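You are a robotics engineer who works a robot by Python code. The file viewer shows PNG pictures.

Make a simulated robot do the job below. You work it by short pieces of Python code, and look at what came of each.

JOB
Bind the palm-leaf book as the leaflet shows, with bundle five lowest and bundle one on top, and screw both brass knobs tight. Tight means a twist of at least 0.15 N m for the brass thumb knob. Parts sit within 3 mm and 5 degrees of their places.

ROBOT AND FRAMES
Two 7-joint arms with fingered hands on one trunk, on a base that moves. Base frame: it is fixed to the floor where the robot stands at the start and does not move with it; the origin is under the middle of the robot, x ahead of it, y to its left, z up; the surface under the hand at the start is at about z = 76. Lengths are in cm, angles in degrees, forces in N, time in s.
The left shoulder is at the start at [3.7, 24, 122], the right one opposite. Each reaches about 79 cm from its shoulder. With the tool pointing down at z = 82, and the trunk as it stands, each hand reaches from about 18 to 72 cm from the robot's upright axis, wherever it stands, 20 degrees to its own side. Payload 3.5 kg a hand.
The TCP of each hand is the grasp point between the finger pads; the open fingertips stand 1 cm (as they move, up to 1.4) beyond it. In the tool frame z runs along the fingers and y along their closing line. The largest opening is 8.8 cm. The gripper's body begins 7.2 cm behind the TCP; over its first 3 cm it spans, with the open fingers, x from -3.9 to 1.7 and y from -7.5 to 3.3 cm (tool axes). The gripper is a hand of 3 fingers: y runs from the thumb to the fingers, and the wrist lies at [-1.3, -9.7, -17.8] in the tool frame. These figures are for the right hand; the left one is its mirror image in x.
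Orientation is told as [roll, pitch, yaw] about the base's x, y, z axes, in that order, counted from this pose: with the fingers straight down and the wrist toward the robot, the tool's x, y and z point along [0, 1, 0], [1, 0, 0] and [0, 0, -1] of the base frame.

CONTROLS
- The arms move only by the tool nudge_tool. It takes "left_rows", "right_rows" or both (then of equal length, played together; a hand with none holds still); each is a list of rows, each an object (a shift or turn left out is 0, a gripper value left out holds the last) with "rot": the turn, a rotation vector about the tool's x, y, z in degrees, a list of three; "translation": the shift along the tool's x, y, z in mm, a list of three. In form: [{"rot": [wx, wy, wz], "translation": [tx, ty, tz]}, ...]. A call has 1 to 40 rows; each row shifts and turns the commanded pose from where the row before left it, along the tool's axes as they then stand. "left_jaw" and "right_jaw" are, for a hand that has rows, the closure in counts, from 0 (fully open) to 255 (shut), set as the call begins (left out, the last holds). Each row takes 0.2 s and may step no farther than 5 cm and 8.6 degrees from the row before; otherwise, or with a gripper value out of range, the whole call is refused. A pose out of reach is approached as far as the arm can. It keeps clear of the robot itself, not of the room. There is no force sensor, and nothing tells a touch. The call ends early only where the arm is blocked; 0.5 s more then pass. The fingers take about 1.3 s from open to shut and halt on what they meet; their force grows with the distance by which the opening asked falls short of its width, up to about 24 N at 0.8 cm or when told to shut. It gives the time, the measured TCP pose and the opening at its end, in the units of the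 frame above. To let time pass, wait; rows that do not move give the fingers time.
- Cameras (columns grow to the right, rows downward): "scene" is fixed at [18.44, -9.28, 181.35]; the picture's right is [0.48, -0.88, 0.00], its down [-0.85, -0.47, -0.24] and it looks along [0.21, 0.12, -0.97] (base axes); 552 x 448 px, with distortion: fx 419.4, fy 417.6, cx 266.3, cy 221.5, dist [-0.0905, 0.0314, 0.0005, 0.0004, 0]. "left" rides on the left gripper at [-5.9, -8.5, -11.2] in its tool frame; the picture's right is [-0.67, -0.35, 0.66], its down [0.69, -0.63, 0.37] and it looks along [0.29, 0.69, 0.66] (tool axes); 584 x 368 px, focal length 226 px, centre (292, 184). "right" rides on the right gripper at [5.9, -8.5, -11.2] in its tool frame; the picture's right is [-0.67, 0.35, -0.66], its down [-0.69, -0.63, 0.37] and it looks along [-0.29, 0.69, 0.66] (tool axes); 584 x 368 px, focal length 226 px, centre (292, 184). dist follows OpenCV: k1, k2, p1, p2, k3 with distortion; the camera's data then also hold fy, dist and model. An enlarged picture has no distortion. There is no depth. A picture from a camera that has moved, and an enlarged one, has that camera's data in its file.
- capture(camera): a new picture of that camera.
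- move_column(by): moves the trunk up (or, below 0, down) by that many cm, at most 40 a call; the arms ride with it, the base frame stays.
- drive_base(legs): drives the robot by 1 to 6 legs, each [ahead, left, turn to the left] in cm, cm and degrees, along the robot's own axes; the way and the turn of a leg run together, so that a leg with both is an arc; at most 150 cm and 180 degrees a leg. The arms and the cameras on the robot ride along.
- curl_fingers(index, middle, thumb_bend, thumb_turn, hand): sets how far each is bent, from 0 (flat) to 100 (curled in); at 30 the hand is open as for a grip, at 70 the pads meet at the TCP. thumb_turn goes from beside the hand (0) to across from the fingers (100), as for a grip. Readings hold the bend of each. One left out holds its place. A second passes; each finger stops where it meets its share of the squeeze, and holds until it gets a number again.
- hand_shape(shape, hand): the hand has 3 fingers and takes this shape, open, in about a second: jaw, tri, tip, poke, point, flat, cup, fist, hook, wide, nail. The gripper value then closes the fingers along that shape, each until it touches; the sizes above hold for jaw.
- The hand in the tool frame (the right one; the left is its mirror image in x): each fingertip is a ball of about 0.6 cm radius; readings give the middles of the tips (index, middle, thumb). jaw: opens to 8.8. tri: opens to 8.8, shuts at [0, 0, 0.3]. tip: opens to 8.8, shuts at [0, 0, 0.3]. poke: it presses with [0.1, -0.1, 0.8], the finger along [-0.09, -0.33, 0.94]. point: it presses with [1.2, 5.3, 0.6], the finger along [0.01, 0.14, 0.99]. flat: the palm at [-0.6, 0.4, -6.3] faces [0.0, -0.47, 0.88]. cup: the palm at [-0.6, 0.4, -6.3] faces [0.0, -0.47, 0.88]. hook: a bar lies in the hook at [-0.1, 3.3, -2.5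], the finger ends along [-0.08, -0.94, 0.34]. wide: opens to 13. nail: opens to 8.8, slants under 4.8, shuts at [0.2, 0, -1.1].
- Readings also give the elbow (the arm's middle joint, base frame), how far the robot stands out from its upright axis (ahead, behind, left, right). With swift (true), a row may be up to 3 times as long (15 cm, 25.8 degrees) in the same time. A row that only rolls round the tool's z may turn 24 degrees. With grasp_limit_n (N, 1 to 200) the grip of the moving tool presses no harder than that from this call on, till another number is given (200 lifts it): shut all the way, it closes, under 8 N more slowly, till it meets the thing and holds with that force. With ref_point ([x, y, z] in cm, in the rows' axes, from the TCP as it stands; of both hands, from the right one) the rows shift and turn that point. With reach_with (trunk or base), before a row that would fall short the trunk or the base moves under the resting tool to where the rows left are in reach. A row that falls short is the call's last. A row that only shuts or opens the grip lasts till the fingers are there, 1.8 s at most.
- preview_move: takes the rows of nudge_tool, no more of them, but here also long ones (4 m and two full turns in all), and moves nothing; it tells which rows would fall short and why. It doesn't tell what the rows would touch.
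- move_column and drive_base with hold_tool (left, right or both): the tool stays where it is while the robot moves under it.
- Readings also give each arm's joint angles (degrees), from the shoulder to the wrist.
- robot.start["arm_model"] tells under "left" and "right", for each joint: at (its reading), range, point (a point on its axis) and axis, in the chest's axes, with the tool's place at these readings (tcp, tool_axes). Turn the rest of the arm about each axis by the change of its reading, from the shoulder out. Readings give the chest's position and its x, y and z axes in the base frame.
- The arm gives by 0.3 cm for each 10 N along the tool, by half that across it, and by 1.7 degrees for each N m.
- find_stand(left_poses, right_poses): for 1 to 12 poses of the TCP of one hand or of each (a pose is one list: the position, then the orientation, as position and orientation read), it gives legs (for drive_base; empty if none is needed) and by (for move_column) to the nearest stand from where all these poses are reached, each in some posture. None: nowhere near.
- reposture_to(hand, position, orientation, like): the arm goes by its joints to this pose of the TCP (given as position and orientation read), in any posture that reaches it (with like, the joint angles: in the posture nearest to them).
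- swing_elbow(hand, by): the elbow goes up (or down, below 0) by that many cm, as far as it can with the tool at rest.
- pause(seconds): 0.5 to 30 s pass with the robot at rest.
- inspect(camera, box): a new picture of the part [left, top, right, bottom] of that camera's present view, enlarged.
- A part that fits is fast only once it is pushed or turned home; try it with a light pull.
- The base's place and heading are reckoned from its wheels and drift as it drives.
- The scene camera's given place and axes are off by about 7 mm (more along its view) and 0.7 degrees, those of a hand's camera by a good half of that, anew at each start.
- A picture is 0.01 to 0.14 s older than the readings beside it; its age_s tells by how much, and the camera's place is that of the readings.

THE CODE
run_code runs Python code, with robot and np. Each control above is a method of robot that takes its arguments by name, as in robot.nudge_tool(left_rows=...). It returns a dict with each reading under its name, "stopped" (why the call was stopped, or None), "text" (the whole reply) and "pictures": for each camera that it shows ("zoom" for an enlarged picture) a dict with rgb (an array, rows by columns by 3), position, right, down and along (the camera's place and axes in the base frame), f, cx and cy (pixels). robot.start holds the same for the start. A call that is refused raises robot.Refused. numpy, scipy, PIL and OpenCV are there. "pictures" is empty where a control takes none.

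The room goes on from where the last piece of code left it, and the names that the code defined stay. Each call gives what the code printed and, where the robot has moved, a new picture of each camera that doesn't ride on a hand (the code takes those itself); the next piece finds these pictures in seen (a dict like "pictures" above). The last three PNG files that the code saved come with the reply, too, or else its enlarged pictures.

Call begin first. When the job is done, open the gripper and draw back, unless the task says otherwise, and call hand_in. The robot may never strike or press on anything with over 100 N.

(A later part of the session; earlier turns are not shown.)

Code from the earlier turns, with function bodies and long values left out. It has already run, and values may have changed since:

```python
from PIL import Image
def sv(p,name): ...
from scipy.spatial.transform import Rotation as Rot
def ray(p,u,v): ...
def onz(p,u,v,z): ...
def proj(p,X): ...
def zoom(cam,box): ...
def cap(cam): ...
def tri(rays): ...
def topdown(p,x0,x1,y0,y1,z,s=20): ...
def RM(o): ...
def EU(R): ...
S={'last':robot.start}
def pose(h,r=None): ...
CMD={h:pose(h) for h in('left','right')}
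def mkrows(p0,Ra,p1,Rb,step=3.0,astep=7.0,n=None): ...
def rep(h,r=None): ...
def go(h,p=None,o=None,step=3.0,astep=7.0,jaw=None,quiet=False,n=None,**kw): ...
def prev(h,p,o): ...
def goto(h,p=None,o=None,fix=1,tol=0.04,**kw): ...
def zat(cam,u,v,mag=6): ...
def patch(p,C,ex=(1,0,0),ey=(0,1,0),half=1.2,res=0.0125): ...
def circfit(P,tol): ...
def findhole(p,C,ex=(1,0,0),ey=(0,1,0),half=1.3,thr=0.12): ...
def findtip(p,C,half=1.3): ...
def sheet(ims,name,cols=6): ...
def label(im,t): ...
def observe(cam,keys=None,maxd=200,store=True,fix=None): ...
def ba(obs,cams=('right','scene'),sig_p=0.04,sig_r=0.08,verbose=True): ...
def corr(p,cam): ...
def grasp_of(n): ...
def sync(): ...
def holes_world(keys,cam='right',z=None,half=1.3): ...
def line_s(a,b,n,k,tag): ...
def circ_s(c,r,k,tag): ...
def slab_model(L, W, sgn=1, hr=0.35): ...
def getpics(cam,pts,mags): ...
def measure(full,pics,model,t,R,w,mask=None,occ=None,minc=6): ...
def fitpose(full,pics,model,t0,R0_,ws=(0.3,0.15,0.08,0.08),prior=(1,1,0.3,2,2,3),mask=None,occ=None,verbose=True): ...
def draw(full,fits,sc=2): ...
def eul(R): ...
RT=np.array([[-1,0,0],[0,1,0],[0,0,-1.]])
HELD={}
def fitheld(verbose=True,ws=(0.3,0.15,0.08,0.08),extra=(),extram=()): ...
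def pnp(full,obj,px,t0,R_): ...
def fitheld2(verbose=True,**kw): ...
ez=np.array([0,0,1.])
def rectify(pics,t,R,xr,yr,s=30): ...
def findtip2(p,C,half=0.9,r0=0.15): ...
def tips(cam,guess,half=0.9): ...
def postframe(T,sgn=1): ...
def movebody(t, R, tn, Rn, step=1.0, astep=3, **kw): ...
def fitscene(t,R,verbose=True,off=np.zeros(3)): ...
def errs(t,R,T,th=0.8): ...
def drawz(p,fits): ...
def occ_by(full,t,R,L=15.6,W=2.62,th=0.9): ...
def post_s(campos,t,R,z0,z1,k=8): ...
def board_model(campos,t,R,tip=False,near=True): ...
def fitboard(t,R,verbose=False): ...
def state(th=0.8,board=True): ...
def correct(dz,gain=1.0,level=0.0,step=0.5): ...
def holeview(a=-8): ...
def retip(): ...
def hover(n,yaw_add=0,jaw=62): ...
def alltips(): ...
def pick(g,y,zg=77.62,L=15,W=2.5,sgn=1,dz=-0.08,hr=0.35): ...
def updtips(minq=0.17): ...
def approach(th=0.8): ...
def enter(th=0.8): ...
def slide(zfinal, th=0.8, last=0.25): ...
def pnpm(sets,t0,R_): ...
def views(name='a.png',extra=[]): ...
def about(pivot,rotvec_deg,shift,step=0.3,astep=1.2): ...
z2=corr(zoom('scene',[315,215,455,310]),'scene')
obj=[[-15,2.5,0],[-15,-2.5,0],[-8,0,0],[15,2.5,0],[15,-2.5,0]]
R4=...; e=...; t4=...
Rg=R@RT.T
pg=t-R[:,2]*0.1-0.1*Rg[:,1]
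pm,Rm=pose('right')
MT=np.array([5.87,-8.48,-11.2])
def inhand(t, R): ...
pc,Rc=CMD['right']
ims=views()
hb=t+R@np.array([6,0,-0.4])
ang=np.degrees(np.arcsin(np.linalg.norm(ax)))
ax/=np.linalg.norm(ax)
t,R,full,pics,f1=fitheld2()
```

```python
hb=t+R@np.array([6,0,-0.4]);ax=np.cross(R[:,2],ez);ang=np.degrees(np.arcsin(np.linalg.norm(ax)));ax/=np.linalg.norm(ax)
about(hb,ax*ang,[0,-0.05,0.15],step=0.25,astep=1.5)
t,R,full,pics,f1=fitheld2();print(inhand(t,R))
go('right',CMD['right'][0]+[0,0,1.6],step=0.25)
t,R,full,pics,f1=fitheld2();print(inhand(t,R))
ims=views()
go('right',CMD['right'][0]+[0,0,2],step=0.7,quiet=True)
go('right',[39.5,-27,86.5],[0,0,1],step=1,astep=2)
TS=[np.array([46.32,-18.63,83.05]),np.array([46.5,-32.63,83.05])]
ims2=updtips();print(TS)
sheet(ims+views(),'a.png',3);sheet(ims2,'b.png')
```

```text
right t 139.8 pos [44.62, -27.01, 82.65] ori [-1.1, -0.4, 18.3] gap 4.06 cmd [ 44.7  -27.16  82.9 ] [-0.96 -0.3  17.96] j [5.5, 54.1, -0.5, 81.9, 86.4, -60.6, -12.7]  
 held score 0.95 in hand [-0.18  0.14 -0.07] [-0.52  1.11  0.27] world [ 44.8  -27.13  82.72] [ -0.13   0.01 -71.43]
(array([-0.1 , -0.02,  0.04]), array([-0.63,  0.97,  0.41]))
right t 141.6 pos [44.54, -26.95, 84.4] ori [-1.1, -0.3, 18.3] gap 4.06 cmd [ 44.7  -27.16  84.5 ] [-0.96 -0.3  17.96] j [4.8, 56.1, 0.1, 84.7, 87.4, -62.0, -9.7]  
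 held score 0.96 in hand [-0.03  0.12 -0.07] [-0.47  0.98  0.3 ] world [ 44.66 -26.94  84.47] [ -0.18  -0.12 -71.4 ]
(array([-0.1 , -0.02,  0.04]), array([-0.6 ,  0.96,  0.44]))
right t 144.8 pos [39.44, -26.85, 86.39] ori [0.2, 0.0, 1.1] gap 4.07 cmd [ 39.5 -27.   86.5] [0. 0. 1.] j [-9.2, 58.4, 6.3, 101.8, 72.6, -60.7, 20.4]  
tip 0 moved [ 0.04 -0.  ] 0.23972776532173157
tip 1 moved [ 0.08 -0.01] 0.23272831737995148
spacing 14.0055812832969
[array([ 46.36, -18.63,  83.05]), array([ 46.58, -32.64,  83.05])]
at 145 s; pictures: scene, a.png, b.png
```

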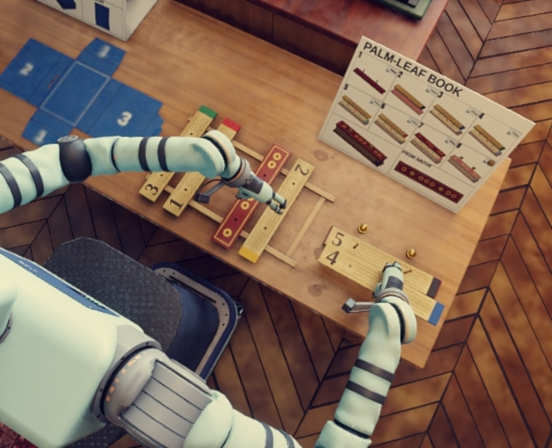

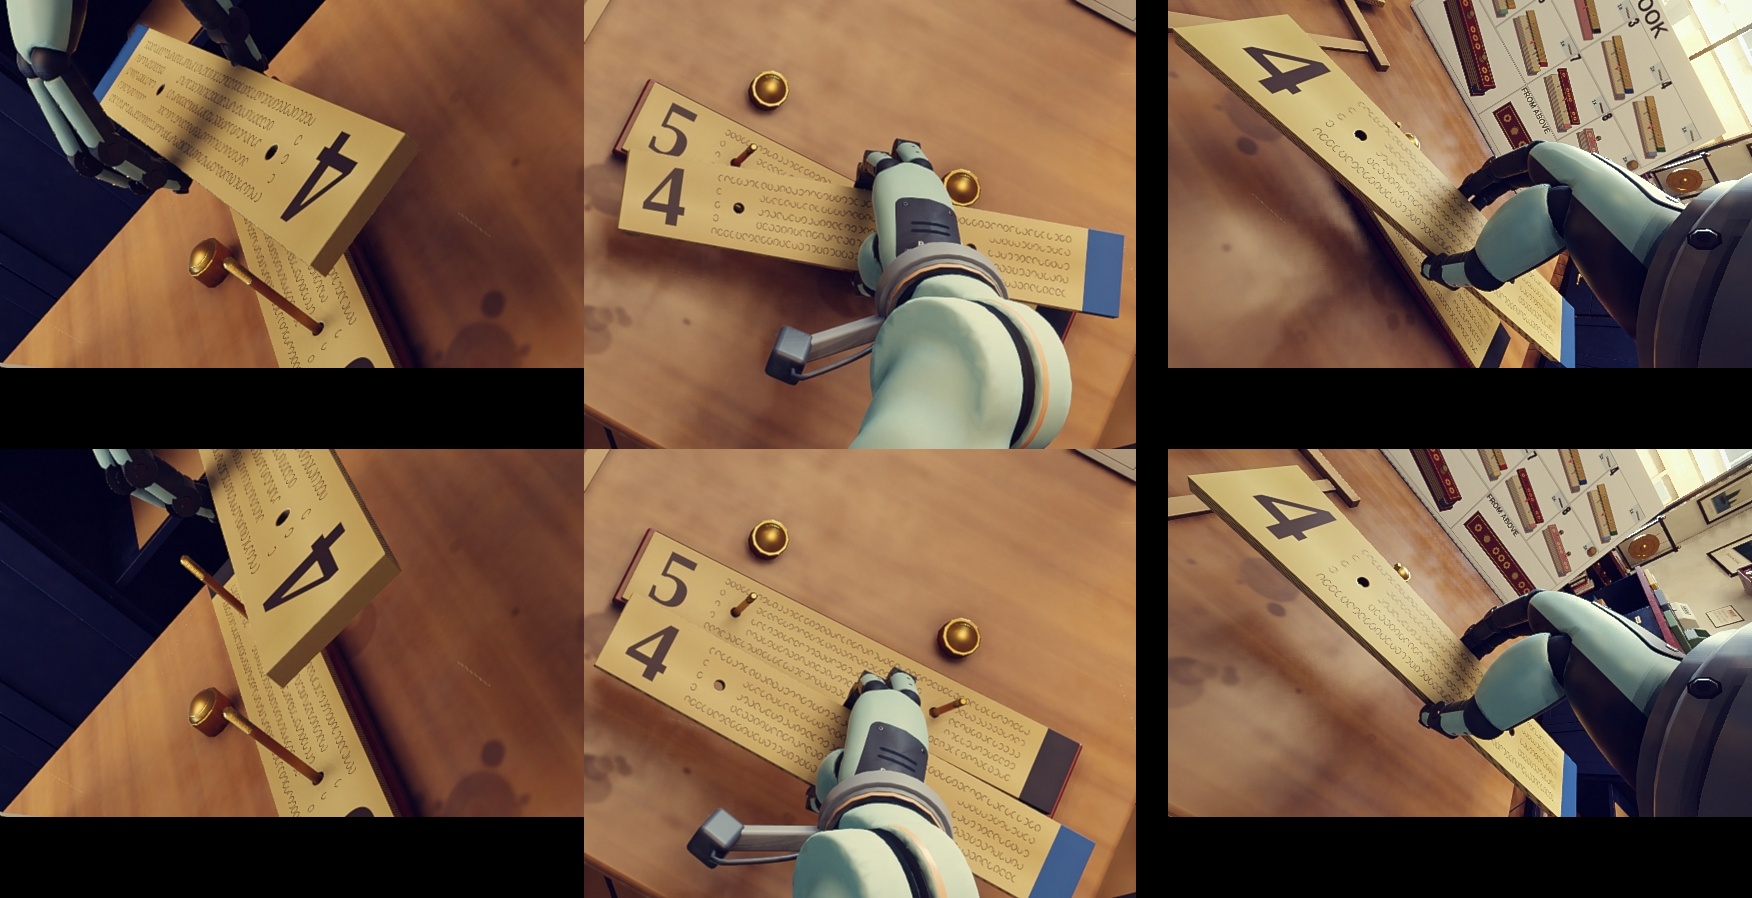

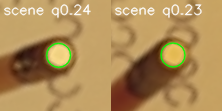

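```python
def scene_model():
    m=list(HELD['model']);L=HELD.get('L',15);W=HELD.get('W',2.5)
    m+=line_s([L,-W+.3,0],[L,W-.3,0],[1,0,0],12,'end2')
    if L==15:
        xb=13*HELD['sgn'];m+=line_s([xb,-W+.3,0],[xb,W-.3,0],[1,0,0],12,'band')
    return m
def fitscene(t,R,verbose=False,off=np.zeros(3)):
    full,pics=getpics('scene',[t+off+R@np.array([a,0,0]) for a in(-10,0,10)],[6,6,6])
    mod=scene_model();best=None
    for d in([0,0],[.2,0],[-.2,0],[0,.2],[0,-.2]):
        ts,Rs,M,r=fitpose(full,pics,mod,t+off+R@np.array([d[0],d[1],0]),R,prior=(1,1,0.004,0.02,0.02,3),ws=(0.3,0.18,0.14),verbose=False)
        n=np.sum(np.abs(r)<0.03)
        if best is None or n>best[0]:best=(n,ts,Rs,M,r)
    n,ts,Rs,M,r=best
    return ts,Rs,full,pics,(M,r)
def state(th=0.8,board=False):
    t,R,full,pics,f1=fitheld2(verbose=False);ih=inhand(t,R)
    ts,Rs,fs,pss,f2=fitscene(t,R,off=S.get('off',np.zeros(3)))
    e=errs(ts,Rs,TS,th);d=ts-t;d[2]=0
    S['off']=0.6*S.get('off',np.zeros(3))+0.4*np.clip(d,-0.5,0.5)
    print(f"held {HELD['score']:.2f} {ih[0]} {ih[1]} tilt {eul(R)[:2]} | scene({np.sum(np.abs(f2[1])<0.03)}) d{d[:2]} {e[0]} {e[1]}")
    S.update(t=t,R=R,ts=ts,Rs=Rs,e=e,full=full,pss=pss,f1=f1,f2=f2,ih=ih)
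    return e
def correct(dz,gain=1.0,level=0.0,step=0.5,clip=1.0,bias=(0,0)):
    e=S['e'];t,R=S['t'],S['R'];cS,RS=postframe(TS)
    lat=e@RS[:,1];dyaw=np.clip(-gain*(lat[1]-lat[0])/14,-clip/7,clip/7)
    em=np.clip(gain*e.mean(0),-clip,clip);em[2]=0;em[:2]-=bias
    mid=t-RS[:,0]
    D=Rot.from_rotvec([0,0,dyaw]).as_matrix()
    if level:
        ax=np.cross(R[:,2],ez);D=D@Rot.from_rotvec(level*ax).as_matrix()
    movebody(mid,np.eye(3),mid-em+[0,0,dz],D,step=step,astep=1,quiet=True)
    r=S['last'];print('  ->',r['right_position'],r['right_orientation'],r['right_finger_gap'],r['stopped'] or '')
approach()
sheet(holeview()+[views()[0]],'a.png')
```

```text
held score 0.97 in hand [-0.07 -0.    0.08] [-0.05  0.46 -1.81] world [ 39.44 -26.92  86.31] [ -0.06   0.66 -90.71]
held 0.98 [-0.15 -0.02  0.04] [-0.4   0.43 -0.4 ] tilt [-0.3   0.12] | scene(116) d[0.08 0.1 ] [-0.32 -0.06  2.38] [ 0.01 -0.04  2.35]
  -> [46.55, -26.61, 85.37] [-0.8, -0.1, 1.7] 4.07 
held 0.96 [-0.15 -0.02  0.04] [-0.4   0.34 -0.39] tilt [-0.06 -0.33] | scene(112) d[0.12 0.02] [ 0.11 -0.05  1.52] [ 0.2  -0.05  1.61]
  -> [46.43, -26.57, 84.89] [-0.7, 0.0, 1.1] 4.07 
held 0.98 [-0.16 -0.02  0.04] [-0.41  0.43 -0.41] tilt [-0.15 -0.2 ] | scene(113) d[0.05 0.13] [0.12 0.02 1.03] [0.08 0.03 1.08]
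  -> [46.37, -26.51, 84.21] [-0.7, 0.0, 1.1] 4.07 
held 0.94 [-0.15 -0.02  0.04] [-0.43  0.43 -0.39] tilt [-0.24 -0.29] | scene(109) d[0.16 0.05] [-0.07  0.06  0.38] [-0.11  0.06  0.46]
at 149 s; pictures: scene
```

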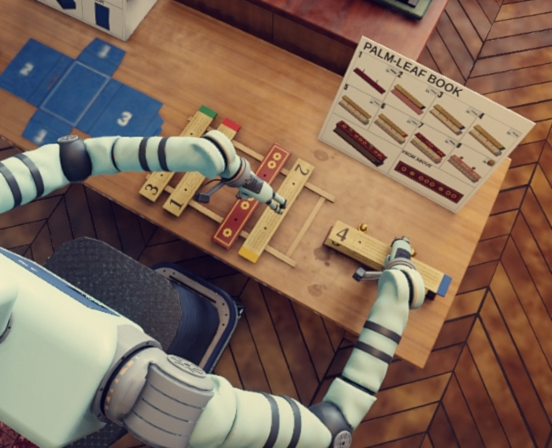

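```python
def guard(ref):
    ih=S['ih'];d=ih[1]-ref[1];dz=ih[0][2]-ref[0][2]
    if abs(d[0])>1.5 or abs(d[1])>2.0 or abs(dz)>0.1 or HELD['score']<0.75:
        print('GUARD',d,dz);go('right',CMD['right'][0]+[0,0,0.35],step=0.2);state(HELD.get('th',0.8));return False
    return True
def enter(th=0.8):
    ref=S['ih']
    for i in range(4):
        if np.abs(S['e'][:,:2]).max()<0.085 or S['e'][:,2].min()<0.15:break
        correct(-0.06,gain=0.55,step=0.2);state(th)
    if np.abs(S['e'][:,:2]).max()>0.15: print('not aligned');return False
    for i in range(8):
        if S['e'][:,2].max()<-th-0.4:break
        correct(-0.35,gain=0.5,step=0.15,clip=0.07);state(th)
        if not guard(ref):return False
        if S['e'][:,2].min()>0 and np.abs(S['e'][:,:2]).max()>0.18: print('drifted');return False
    return True
ok=enter();print(ok)
sheet(holeview()+[views()[0]],'v.png')
```

```text
-> [46.4, -26.62, 84.21] [-0.7, 0.0, 1.1] 4.05 
held 0.98 [-0.17 -0.01  0.05] [-0.47  0.4   0.49] tilt [-0.13 -0.23] | scene(115) d[0.04 0.13] [-0.08  0.01  0.39] [0.04 0.02 0.44]
  -> [46.47, -26.53, 83.99] [-0.7, 0.0, 1.1] 4.05 
held 0.95 [-0.17 -0.    0.05] [-0.63  0.53  1.85] tilt [-0.39 -0.18] | scene(120) d[0.   0.09] [-0.23 -0.03  0.01] [ 0.28 -0.01  0.06]
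drifted
False
at 150 s; pictures: scene
```

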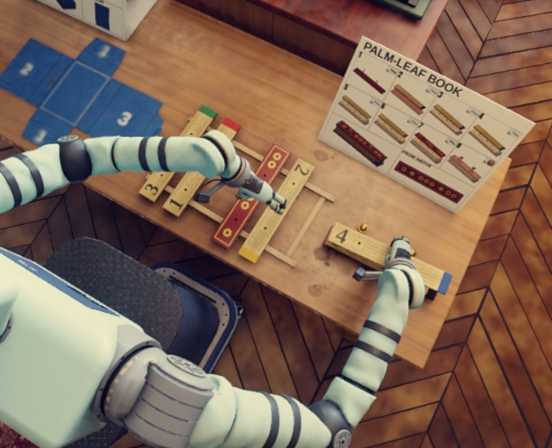

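```python
import os
print(len(os.listdir('.')),sorted(os.listdir('.'))[-8:])
go('right',CMD['right'][0]+[0,0,1.2],step=0.3)
def watch(n,dt=0.6):
    for i in range(n):
        r=robot.pause(seconds=dt);S['last']=r
        t,R,full,pics,f1=fitheld2(verbose=False);ih=inhand(t,R)
        print(r['time_s'],ih[0],ih[1],r['right_finger_gap'],r['right_fingertips'],r['right_bend'])
watch(8)
go('right',jaw=255,n=2,grasp_limit_n=200)
watch(10)
```

```text
11 ['.shown', 'a.png', 'b.png', 'c.png', 'now.json', 'pics', 'printed.txt', 'v.png']
right t 151.1 pos [46.44, -26.47, 85.12] ori [-0.7, 0.0, 1.1] gap 4.05 cmd [ 46.51 -26.68  85.25] [-0.62 -0.36  0.9 ] j [6.7, 54.6, -1.6, 88.9, 69.8, -62.5, 18.2]  
151.7 [-0.09 -0.    0.05] [-0.65  0.62  0.39] 4.05 [[0.5, 2.83, 0.27], [-0.91, 2.81, 0.32], [-0.08, -2.9, 0.14]] [50.0, 50.0, 55.0, 100.0]
152.3 [-0.1  -0.    0.04] [-0.66  0.61  0.38] 4.05 [[0.5, 2.83, 0.27], [-0.91, 2.81, 0.32], [-0.08, -2.9, 0.14]] [50.0, 50.0, 55.0, 100.0]
152.9 [-0.1  -0.01  0.04] [-0.67  0.61  0.38] 4.05 [[0.5, 2.83, 0.27], [-0.91, 2.81, 0.32], [-0.08, -2.9, 0.14]] [50.0, 50.0, 55.0, 100.0]
153.5 [-0.1  -0.    0.05] [-0.66  0.62  0.39] 4.05 [[0.5, 2.83, 0.27], [-0.91, 2.81, 0.32], [-0.08, -2.9, 0.14]] [50.0, 50.0, 55.0, 100.0]
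154.1 [-0.1  -0.    0.04] [-0.67  0.61  0.38] 4.05 [[0.5, 2.83, 0.27], [-0.91, 2.81, 0.32], [-0.08, -2.9, 0.14]] [50.0, 50.0, 55.0, 100.0]
154.7 [-0.01 -0.03  0.04] [-0.32 -0.52 -2.72] 4.05 [[0.5, 2.83, 0.27], [-0.93, 2.75, 0.29], [0.18, -2.94, 0.25]] [50.0, 51.0, 55.0, 99.0]
155.3 [-0.06 -0.02  0.04] [-0.46 -0.05 -0.91] 4.03 [[0.5, 2.83, 0.27], [-0.88, 2.81, 0.25], [0.17, -2.83, 0.19]] [50.0, 50.0, 55.0, 100.0]
155.9 [-0.06 -0.02  0.04] [-0.46 -0.03 -0.88] 4.03 [[0.5, 2.83, 0.27], [-0.88, 2.81, 0.25], [0.17, -2.83, 0.19]] [50.0, 50.0, 55.0, 100.0]
right t 156.4 pos [46.44, -26.48, 85.11] ori [-0.7, 0.0, 1.1] gap 4.0 cmd [ 46.51 -26.68  85.25] [-0.62 -0.36  0.9 ] j [6.7, 54.6, -1.6, 88.8, 69.9, -62.5, 18.1]  
157.0 [-0.11  0.    0.04] [-0.75 -0.06  0.98] 3.9 [[0.5, 2.83, 0.27], [-0.88, 2.81, 0.25], [-0.16, -2.82, 0.21]] [50.0, 50.0, 55.0, 100.0]
157.6 [-0.11  0.    0.04] [-0.76 -0.06  0.97] 3.9 [[0.5, 2.83, 0.27], [-0.88, 2.81, 0.25], [-0.16, -2.82, 0.21]] [50.0, 50.0, 55.0, 100.0]
158.2 [-0.06  0.01  0.04] [-0.75 -0.06 -0.12] 3.9 [[0.5, 2.83, 0.27], [-0.88, 2.81, 0.25], [0.01, -2.8, 0.19]] [50.0, 50.0, 55.0, 100.0]
158.8 [-0.06  0.02  0.04] [-0.74 -0.05 -0.2 ] 3.9 [[0.5, 2.83, 0.27], [-0.88, 2.81, 0.25], [0.01, -2.8, 0.19]] [50.0, 50.0, 55.0, 100.0]
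159.4 [-0.06  0.02  0.05] [-0.73 -0.05 -0.2 ] 3.9 [[0.5, 2.83, 0.27], [-0.88, 2.81, 0.25], [0.01, -2.8, 0.19]] [50.0, 50.0, 55.0, 100.0]
160.0 [-0.06  0.02  0.04] [-0.72 -0.05 -0.2 ] 3.9 [[0.5, 2.83, 0.27], [-0.88, 2.81, 0.25], [0.01, -2.8, 0.19]] [50.0, 50.0, 55.0, 100.0]
160.6 [-0.1   0.01  0.04] [-0.67  0.07 -0.97] 3.97 [[0.42, 2.87, 0.3], [-0.87, 2.78, 0.26], [0.01, -2.8, 0.19]] [50.0, 50.0, 55.0, 100.0]
161.2 [-0.1   0.01  0.04] [-0.66  0.07 -0.97] 3.97 [[0.42, 2.87, 0.3], [-0.87, 2.78, 0.26], [0.01, -2.8, 0.19]] [50.0, 50.0, 55.0, 100.0]
161.8 [-0.1   0.01  0.04] [-0.66  0.07 -0.96] 3.97 [[0.42, 2.87, 0.3], [-0.87, 2.78, 0.26], [0.01, -2.8, 0.19]] [50.0, 50.0, 55.0, 100.0]
162.4 [-0.1   0.01  0.04] [-0.66  0.07 -0.96] 3.89 [[0.42, 2.87, 0.3], [-0.87, 2.78, 0.26], [0.01, -2.8, 0.19]] [50.0, 50.0, 55.0, 100.0]
at 162 s; pictures: scene, 1042_zoom.png, 1043_zoom.png, 1044_zoom.png
```

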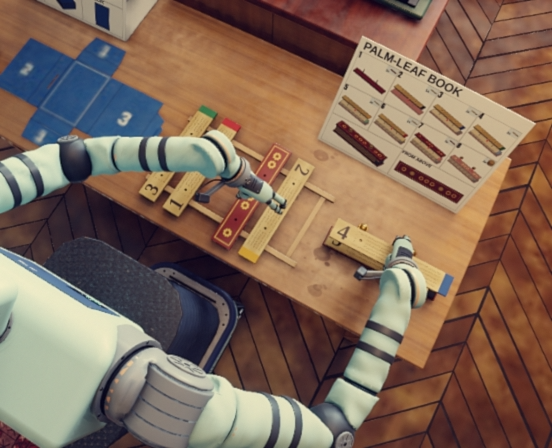

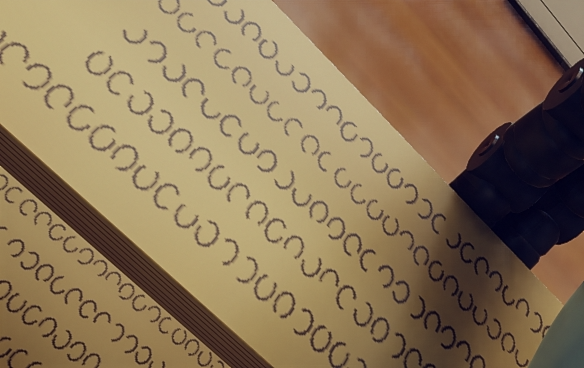

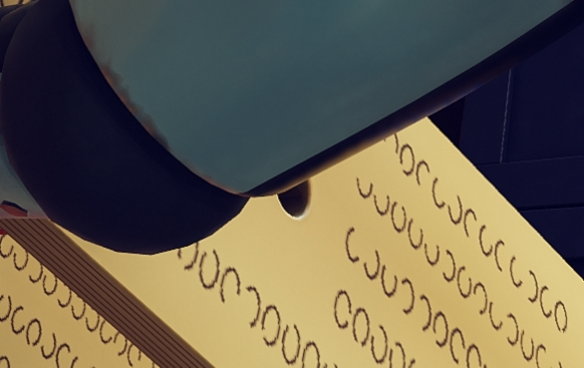

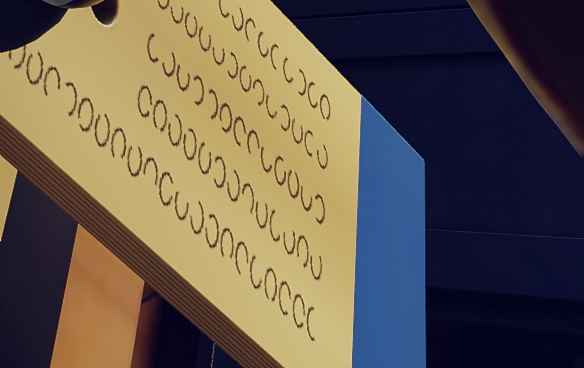

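```python
go('right',jaw=150,n=2)
watch(14,0.7)
sheet([cap('right')['rgb']],'a.png')
```

```text
right t 163.3 pos [46.45, -26.48, 85.11] ori [-0.7, 0.0, 1.1] gap 4.27 cmd [ 46.51 -26.68  85.25] [-0.62 -0.36  0.9 ] j [6.7, 54.6, -1.6, 88.8, 69.9, -62.5, 18.1]  
164.0 [-0.11 -0.01  0.07] [-1.01  0.65  0.85] 4.03 [[0.5, 2.83, 0.43], [-0.84, 2.79, 0.43], [-0.01, -2.84, 0.18]] [50.0, 50.0, 55.0, 100.0]
164.7 [-0.1  -0.03  0.05] [-0.91  0.72 -0.82] 4.2 [[0.55, 2.84, 0.32], [-0.85, 2.81, 0.34], [-0.01, -2.84, 0.18]] [50.0, 50.0, 55.0, 100.0]
165.4 [-0.09 -0.02  0.05] [-0.98  0.38  0.18] 4.17 [[0.55, 2.84, 0.32], [-0.85, 2.81, 0.34], [-0.01, -2.84, 0.18]] [50.0, 50.0, 55.0, 100.0]
166.1 [-0.08 -0.02  0.05] [-0.97  0.38  0.18] 4.17 [[0.55, 2.84, 0.32], [-0.85, 2.81, 0.34], [-0.01, -2.84, 0.18]] [50.0, 50.0, 55.0, 100.0]
166.8 [-0.09 -0.03  0.05] [-0.98  0.39  0.17] 4.17 [[0.55, 2.84, 0.32], [-0.85, 2.81, 0.34], [-0.01, -2.84, 0.18]] [50.0, 50.0, 55.0, 100.0]
167.5 [-0.09 -0.03  0.05] [-0.99  0.38  0.17] 4.17 [[0.55, 2.84, 0.32], [-0.85, 2.81, 0.34], [-0.01, -2.84, 0.18]] [50.0, 50.0, 55.0, 100.0]
168.2 [-0.09 -0.02  0.05] [-0.99  0.38  0.18] 4.17 [[0.55, 2.84, 0.32], [-0.85, 2.81, 0.34], [-0.01, -2.84, 0.18]] [50.0, 50.0, 55.0, 100.0]
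168.9 [-0.09 -0.02  0.05] [-0.96  0.39  0.18] 4.17 [[0.55, 2.84, 0.32], [-0.85, 2.81, 0.34], [-0.01, -2.84, 0.18]] [50.0, 50.0, 55.0, 100.0]
169.6 [-0.09 -0.03  0.05] [-1.    0.38  0.18] 4.17 [[0.55, 2.84, 0.32], [-0.85, 2.81, 0.34], [-0.01, -2.84, 0.18]] [50.0, 50.0, 55.0, 100.0]
170.3 [-0.08 -0.03  0.05] [-1.01  0.39  0.03] 4.17 [[0.55, 2.84, 0.32], [-0.85, 2.81, 0.34], [-0.01, -2.84, 0.18]] [50.0, 50.0, 55.0, 100.0]
171.0 [-0.08 -0.03  0.04] [-1.01  0.38  0.03] 4.17 [[0.55, 2.84, 0.32], [-0.85, 2.81, 0.34], [-0.01, -2.84, 0.18]] [50.0, 50.0, 55.0, 100.0]
171.7 [-0.08 -0.03  0.05] [-0.98  0.4   0.04] 4.17 [[0.55, 2.84, 0.32], [-0.85, 2.81, 0.34], [-0.01, -2.84, 0.18]] [50.0, 50.0, 55.0, 100.0]
172.4 [-0.08 -0.03  0.05] [-0.98  0.39  0.03] 4.17 [[0.55, 2.84, 0.32], [-0.85, 2.81, 0.34], [-0.01, -2.84, 0.18]] [50.0, 50.0, 55.0, 100.0]
173.1 [-0.08 -0.03  0.05] [-1.01  0.4   0.04] 4.17 [[0.55, 2.84, 0.32], [-0.85, 2.81, 0.34], [-0.01, -2.84, 0.18]] [50.0, 50.0, 55.0, 100.0]
at 173 s; pictures: scene, a.png
```

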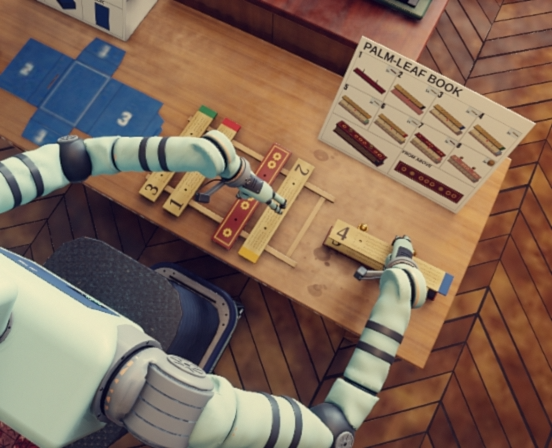

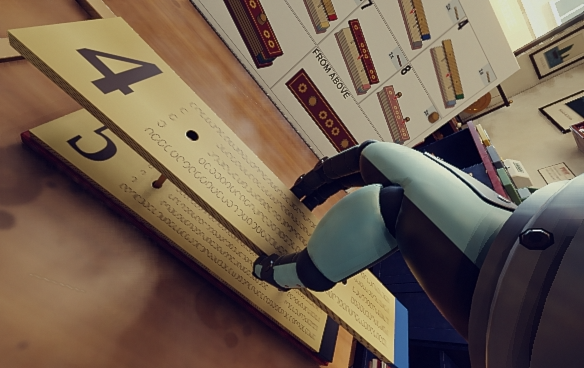

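View /workdir/runs/start0/v.png

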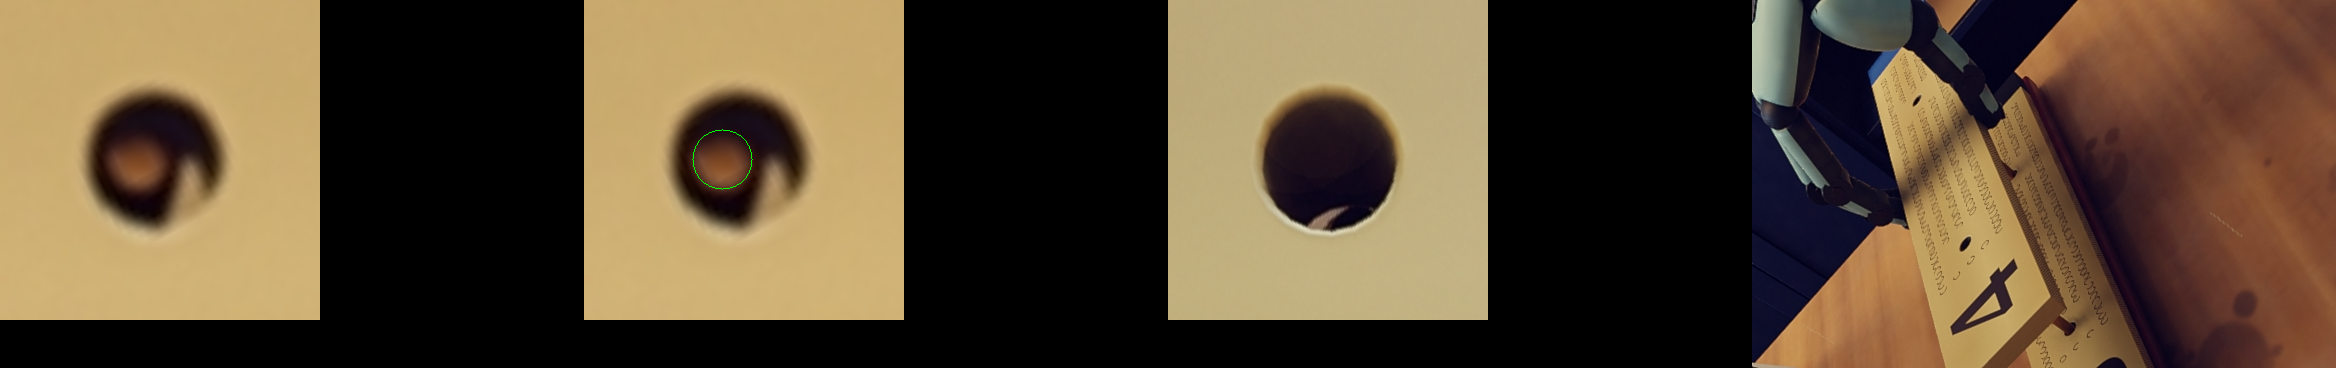

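```python
state()
correct(-0.5,level=0.7);state()
correct(0.4-S['e'][:,2].min(),gain=0.7);state()
ok=enter();print(ok)
sheet(holeview()+[views()[0]],'v.png',2)
```

```text
held 0.98 [-0.08 -0.03  0.05] [-1.01  0.4   0.04] tilt [-0.76 -0.32] | scene(111) d[0.12 0.02] [0.01 0.09 1.14] [0.08 0.1  1.22]
  -> [46.42, -26.61, 84.53] [-0.2, -0.7, 0.7] 4.17 
held 0.97 [-0.08 -0.03  0.05] [-1.01  0.29  0.04] tilt [0.03 0.17] | scene(107) d[ 0.   -0.03] [-0.03 -0.06  0.8 ] [-0.06 -0.05  0.76]
  -> [46.51, -26.62, 84.19] [-0.2, -0.7, 0.7] 4.17 
held 0.96 [-0.08 -0.03  0.05] [-0.99  0.43  0.03] tilt [0.01 0.34] | scene(114) d[ 0.12 -0.03] [0.08 0.02 0.4 ] [0.02 0.03 0.32]
  -> [46.36, -26.52, 83.93] [-0.3, -0.7, 0.7] 4.17 
held 0.97 [-0.08 -0.03  0.05] [-1.02  0.41  0.04] tilt [-0.02  0.36] | scene(117) d[0.09 0.01] [0.   0.14 0.05] [-0.05  0.14 -0.04]
  -> [46.44, -26.75, 83.54] [-0.2, -0.7, 0.7] 4.17 
held 0.99 [-0.08 -0.03  0.05] [-0.94  0.39  0.02] tilt [0.03 0.35] | scene(114) d[0.05 0.05] [-0.02 -0.09 -0.25] [-0.07 -0.08 -0.33]
  -> [46.44, -26.58, 83.15] [-0.1, -0.8, 1.3] 4.17 
held 0.99 [-0.04 -0.03  0.05] [-0.94  0.75 -0.96] tilt [0.03 0.66] | scene(111) d[0.14 0.1 ] [ 0.1   0.11 -0.51] [-0.08  0.11 -0.67]
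  -> [46.5, -26.63, 82.86] [-0.1, -0.8, 1.3] 4.17 
held 0.97 [-0.04 -0.03  0.05] [-0.93  1.49 -0.68] tilt [-0.02  1.43] | scene(111) d[0.02 0.07] [ 0.12  0.02 -0.73] [ 0.04  0.02 -1.08]
  -> [46.27, -26.51, 82.47] [-0.4, -0.8, 1.7] 4.17 
held 0.96 [-0.06 -0.03  0.05] [-1.01  0.89 -0.83] tilt [0.02 0.61] | scene(115) d[0.09 0.04] [-0.05  0.02 -1.32] [-0.07  0.03 -1.47]
True
at 179 s; pictures: scene, v.png
```

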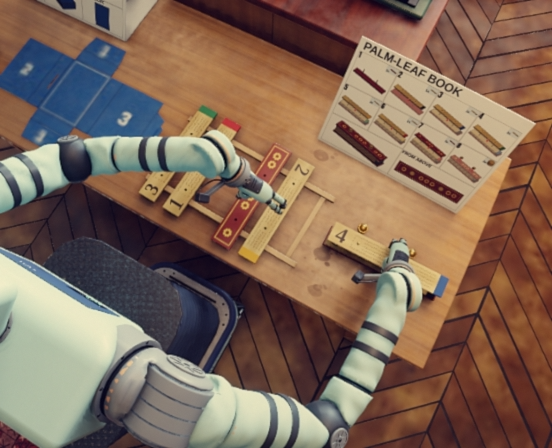

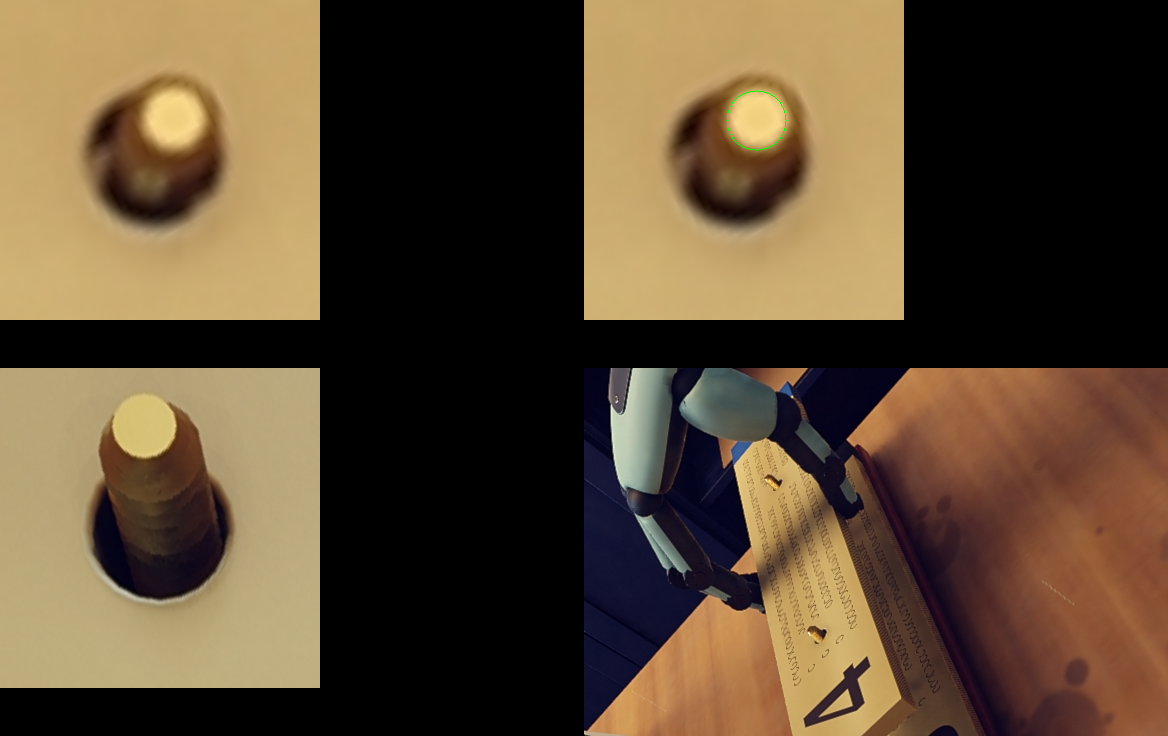

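```python
def slide(zfinal,th=0.8,last=0.25):
    ref=S['ih'];bad=0
    for i in range(14):
        rem=zfinal+S['e'][:,2].mean()-last
        if rem<0.12:return True
        correct(-min(rem,0.6),gain=0.4,level=0.0,step=0.2,clip=0.07);state(th)
        ih=S['ih'];d=ih[1]-ref[1];dz=ih[0][2]-ref[0][2]
        if abs(d[0])>2.0 or abs(d[1])>3.0 or abs(dz)>0.12 or HELD['score']<0.7:
            print('GUARD',d,dz);go('right',CMD['right'][0]+[0,0,0.3],step=0.2);state(th);return False
        if rem<=0.6:return True
    return False
ok=slide(6.3-0.8);print(ok)
sheet(views(),'v.png',3)
```

```text
-> [46.34, -26.53, 81.96] [-0.3, -0.7, 1.6] 4.16 
held 0.97 [-0.1  -0.03  0.04] [-1.1   1.05 -0.04] tilt [-0.02  0.78] | scene(123) d[0.07 0.09] [-0.01  0.01 -2.02] [ 0.07  0.02 -2.21]
  -> [46.38, -26.67, 81.39] [-0.4, -0.8, 1.5] 4.16 
held 0.96 [-0.08 -0.02  0.05] [-1.09 -0.42 -0.01] tilt [-0.11 -0.7 ] | scene(113) d[0.13 0.  ] [-0.   -0.08 -2.56] [ 0.12 -0.07 -2.39]
  -> [46.26, -26.61, 80.75] [-0.4, -0.8, 1.5] 4.16 
held 0.97 [-0.11 -0.01  0.05] [-1.12  1.56 -0.31] tilt [-0.09  1.36] | scene(116) d[0.13 0.04] [-0.11  0.04 -2.91] [-0.05  0.05 -3.25]
  -> [46.4, -26.77, 80.05] [-0.4, -0.8, 1.5] 4.16 
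held 0.91 [-0.17 -0.24 -0.25] [-3.01  4.24 -0.28] tilt [-1.95  4.04] | scene(119) d[0.15 0.07] [-0.17 -0.01 -2.97] [-0.09  0.03 -3.96]
GUARD [-2.    3.35  0.55] -0.2977631206819907
right t 184.1 pos [46.41, -26.75, 80.31] ori [-0.4, -0.8, 1.6] gap 4.16 cmd [ 46.48 -26.84  80.54] [-0.39 -0.89  1.13] j [7.1, 50.1, -3.7, 81.6, 67.2, -54.6, 10.0]  
held 0.96 [-0.09 -0.02  0.05] [-1.15  0.08 -0.08] tilt [-0.15 -0.2 ] | scene(119) d[-0.05  0.07] [-0.11  0.01 -3.6 ] [-0.01  0.02 -3.55]
False
at 184 s; pictures: scene, v.png
```

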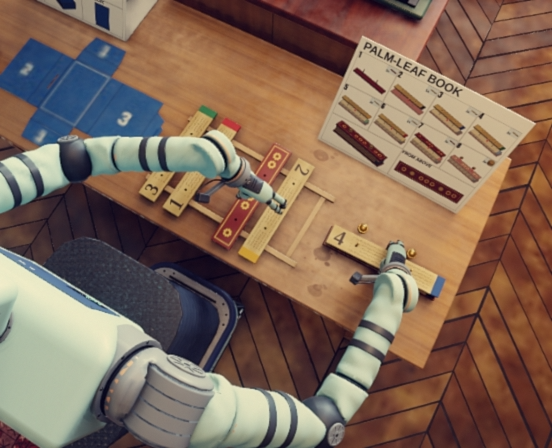

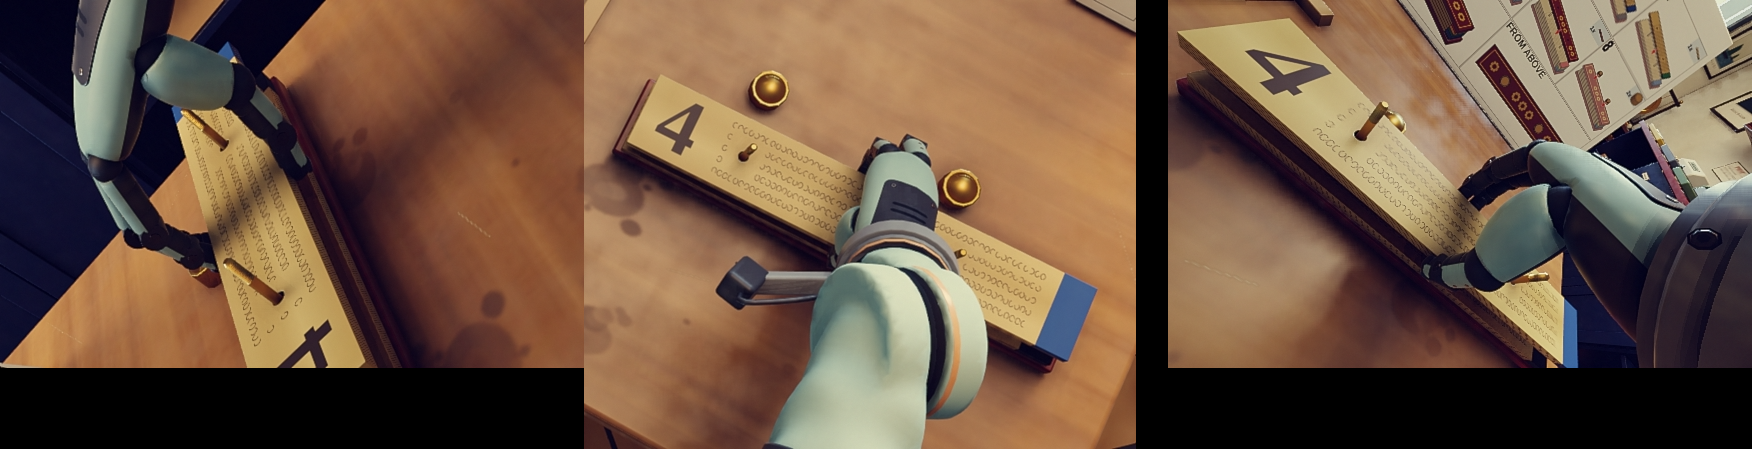

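```python
correct(-0.05,gain=1.0,clip=0.12);state()
ok=slide(6.3-0.8);print(ok)
sheet(views(),'v.png',3)
```

```text
-> [46.38, -26.64, 80.24] [-0.3, -0.7, 1.0] 4.17 
held 0.96 [-0.1  -0.02  0.05] [-1.11  0.66  0.26] tilt [-0.2   0.44] | scene(117) d[0.1  0.02] [ 0.02 -0.03 -3.58] [ 0.09 -0.02 -3.68]
  -> [46.44, -26.57, 79.63] [-0.3, -0.8, 0.5] 4.19 
held 0.96 [-0.07 -0.03  0.04] [-0.91 -0.78 -0.08] tilt [ 0.04 -0.83] | scene(114) d[0.08 0.01] [ 0.11 -0.06 -4.36] [-0.01 -0.05 -4.15]
  -> [46.37, -26.7, 79.14] [-0.3, -0.8, 0.5] 4.19 
held 0.95 [-0.08 -0.03  0.04] [-0.92 -0.9  -0.02] tilt [-0.13 -0.99] | scene(117) d[0.02 0.03] [ 0.12 -0.03 -4.9 ] [ 0.01 -0.02 -4.66]
  -> [46.28, -26.61, 78.51] [-0.2, -0.6, 1.1] 4.19 
held 0.95 [-0.08 -0.03  0.04] [-0.91 -0.56 -0.07] tilt [-0.   -0.64] | scene(120) d[-0.04  0.01] [-0.06  0.01 -5.27] [-0.06  0.02 -5.11]
True
at 188 s; pictures: scene, v.png
```

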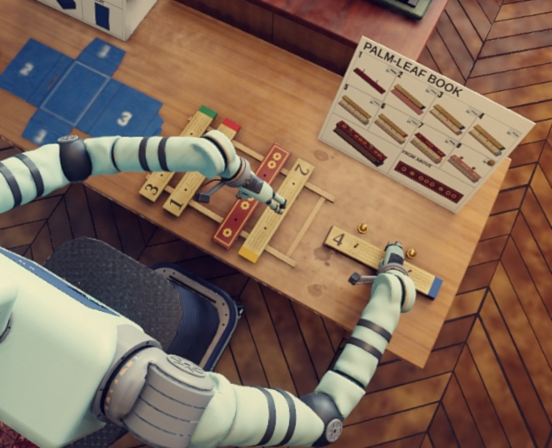

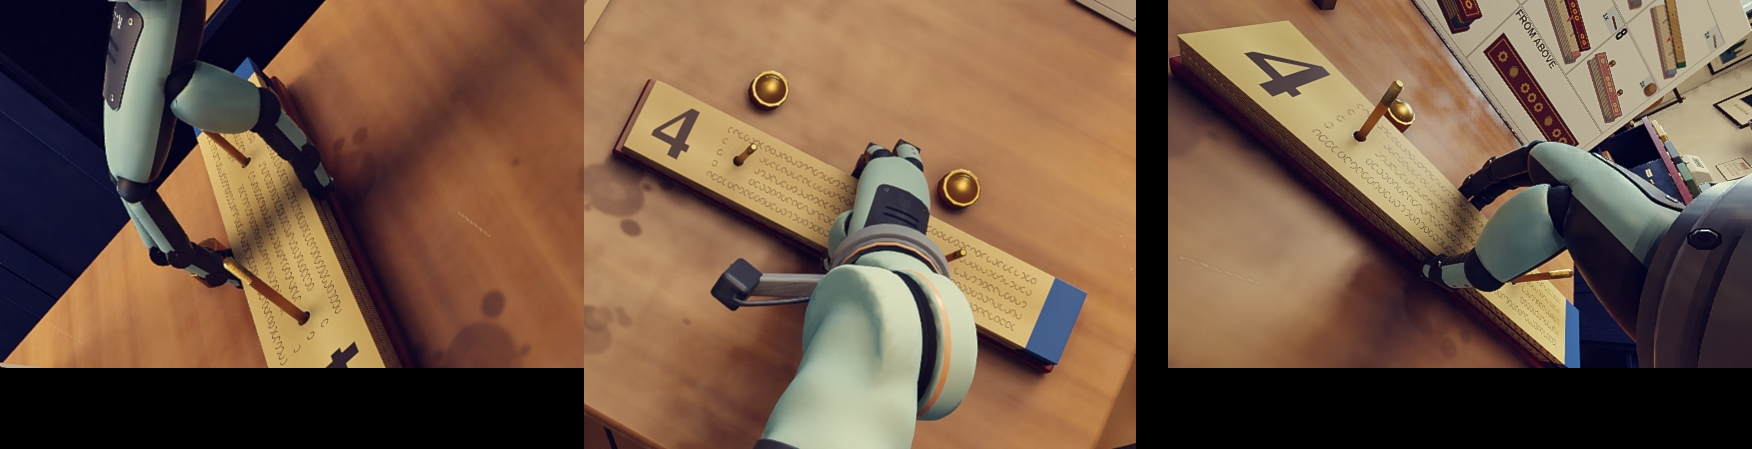

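```python
def release():
    go('right',jaw=70,n=5,quiet=True)
    p=CMD['right'][0]
    go('right',p+[0,0,3],step=1,quiet=True);go('right',[p[0],p[1],90],step=2)
release()
v=views()
go('left',[40,30,104],[0,0,-60],quiet=True);go('left',[36,56,110],[0,0,-10])
g,y,ims=hover('3');print(g)
ims2=updtips()
sheet(v,'v.png',3);sheet(ims+ims2,'b.png');sv(zoom('scene',[315,215,455,310]),'c.png')
```

```text
right t 192.0 pos [46.32, -26.75, 89.81] ori [-0.2, -0.6, 1.1] gap 6.32 cmd [ 46.47 -26.82  90.  ] [-0.39 -0.89  0.97] j [6.0, 59.6, 1.2, 93.7, 75.1, -67.0, 22.5]  
left t 197.5 pos [36.03, 56.01, 109.92] ori [-0.4, -0.1, -10.2] gap 8.22 cmd [ 36.  56. 110.] [  0.   0. -10.] j [-7.6, 90.4, 25.6, 134.6, 103.2, -80.7, 58.3]  
3 [array([-0.26,  0.13,  0.  ])]
[47.14 33.92 77.76]
tip 0 moved [-0.  0.] 0.24211576581001282
tip 1 moved [-0.02  0.01] 0.22681182622909546
spacing 13.999741362094133
at 204 s; pictures: scene, v.png, b.png, c.png
```

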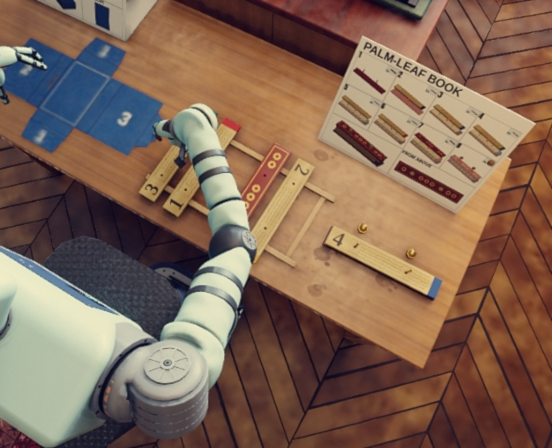

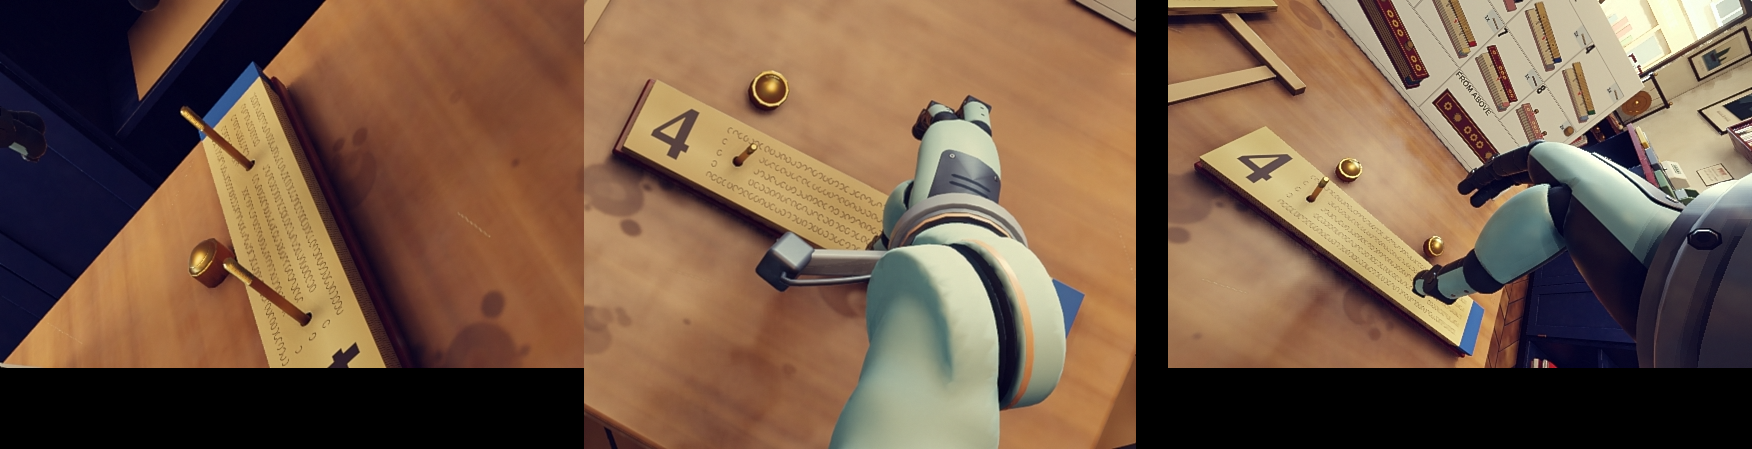

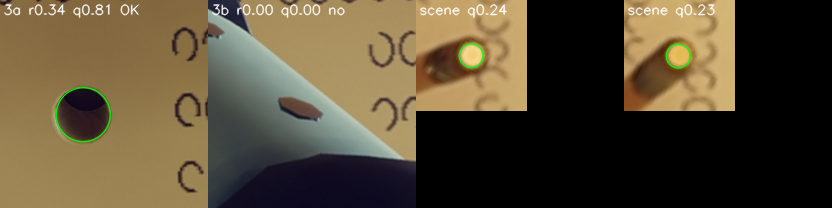

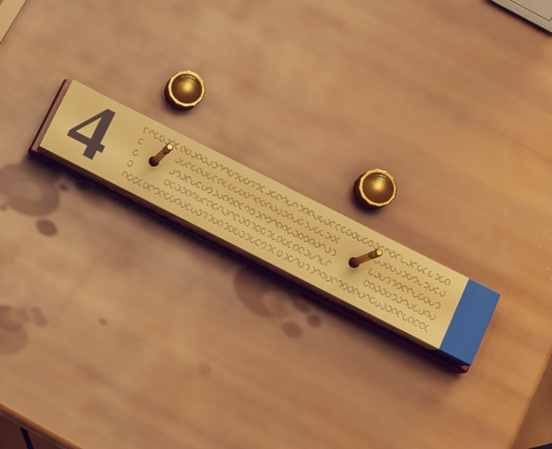

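```python
def pick(g,y,zg=77.65,L=15,W=2.5,sgn=1,dz=-0.05,hr=0.35,jaw=150):
    Rt=RM([0,0,y]);g=g-0.05*Rt[:,1]
    go('right',[g[0],g[1],79.4],[0,0,y],step=1.5,quiet=True)
    HELD.update(t=np.array([0,0,79.4-zg+dz]),R=RT.copy(),model=slab_model(L,W,sgn,hr),sgn=sgn,L=L,W=W)
    t,R,full,pics,f1=fitheld2();ih=inhand(t,R);print('before',ih)
    assert HELD['score']>0.6 and np.abs(ih[0][:2]).max()<0.7
    pc,Rc=CMD['right']
    go('right',pc+Rc@np.array([ih[0][0]+0.05,ih[0][1]+0.03,ih[0][2]-0.03]),step=0.6)
    go('right',jaw=jaw,n=7,grasp_limit_n=200)
    HELD.update(t=np.array([0,0,dz]),R=RT.copy())
    go('right',CMD['right'][0]+[0,0,2.4],step=0.6,quiet=True)
    print(S['last']['right_fingertips'])
    t,R,full,pics,f1=fitheld2();print(inhand(t,R))
    return t,R,full,pics,f1
t,R,full,pics,f1=pick(g,y)
Image.fromarray(draw(full,[f1])).save('a.png')
```

```text
held score 0.98 in hand [-0.28 -0.24  1.46] [-0.26 -0.22 -0.14] world [47.19 33.71 77.79] [-0.36 -0.02 -2.64]
before (array([-0.39, -0.29,  1.52]), array([-0.3 , -0.18, -0.15]))
right t 205.9 pos [47.14, 33.76, 77.74] ori [0.1, 0.1, 87.5] gap 6.57 cmd [47.46 33.59 77.91] [ 0.    0.   87.27] j [54.4, -1.7, -46.2, 43.9, 83.1, -63.8, -36.5]  
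right t 208.3 pos [47.14, 33.75, 77.72] ori [0.1, 0.1, 87.5] gap 4.17 cmd [47.46 33.59 77.91] [ 0.    0.   87.27] j [54.4, -1.7, -46.2, 43.9, 83.1, -63.8, -36.5]  
[[0.45, 2.86, 0.27], [-0.98, 2.88, 0.3], [-0.01, -2.88, 0.15]]
 held score 0.82 in hand [ 0.14 -0.18 -0.32] [-2.07 -0.38 -1.26] world [47.08 33.68 80.55] [-2.17 -0.28 -3.76]
(array([-0.09, -0.26, -0.34]), array([-2.07, -0.39, -1.22]))
at 210 s; pictures: scene, a.png
```

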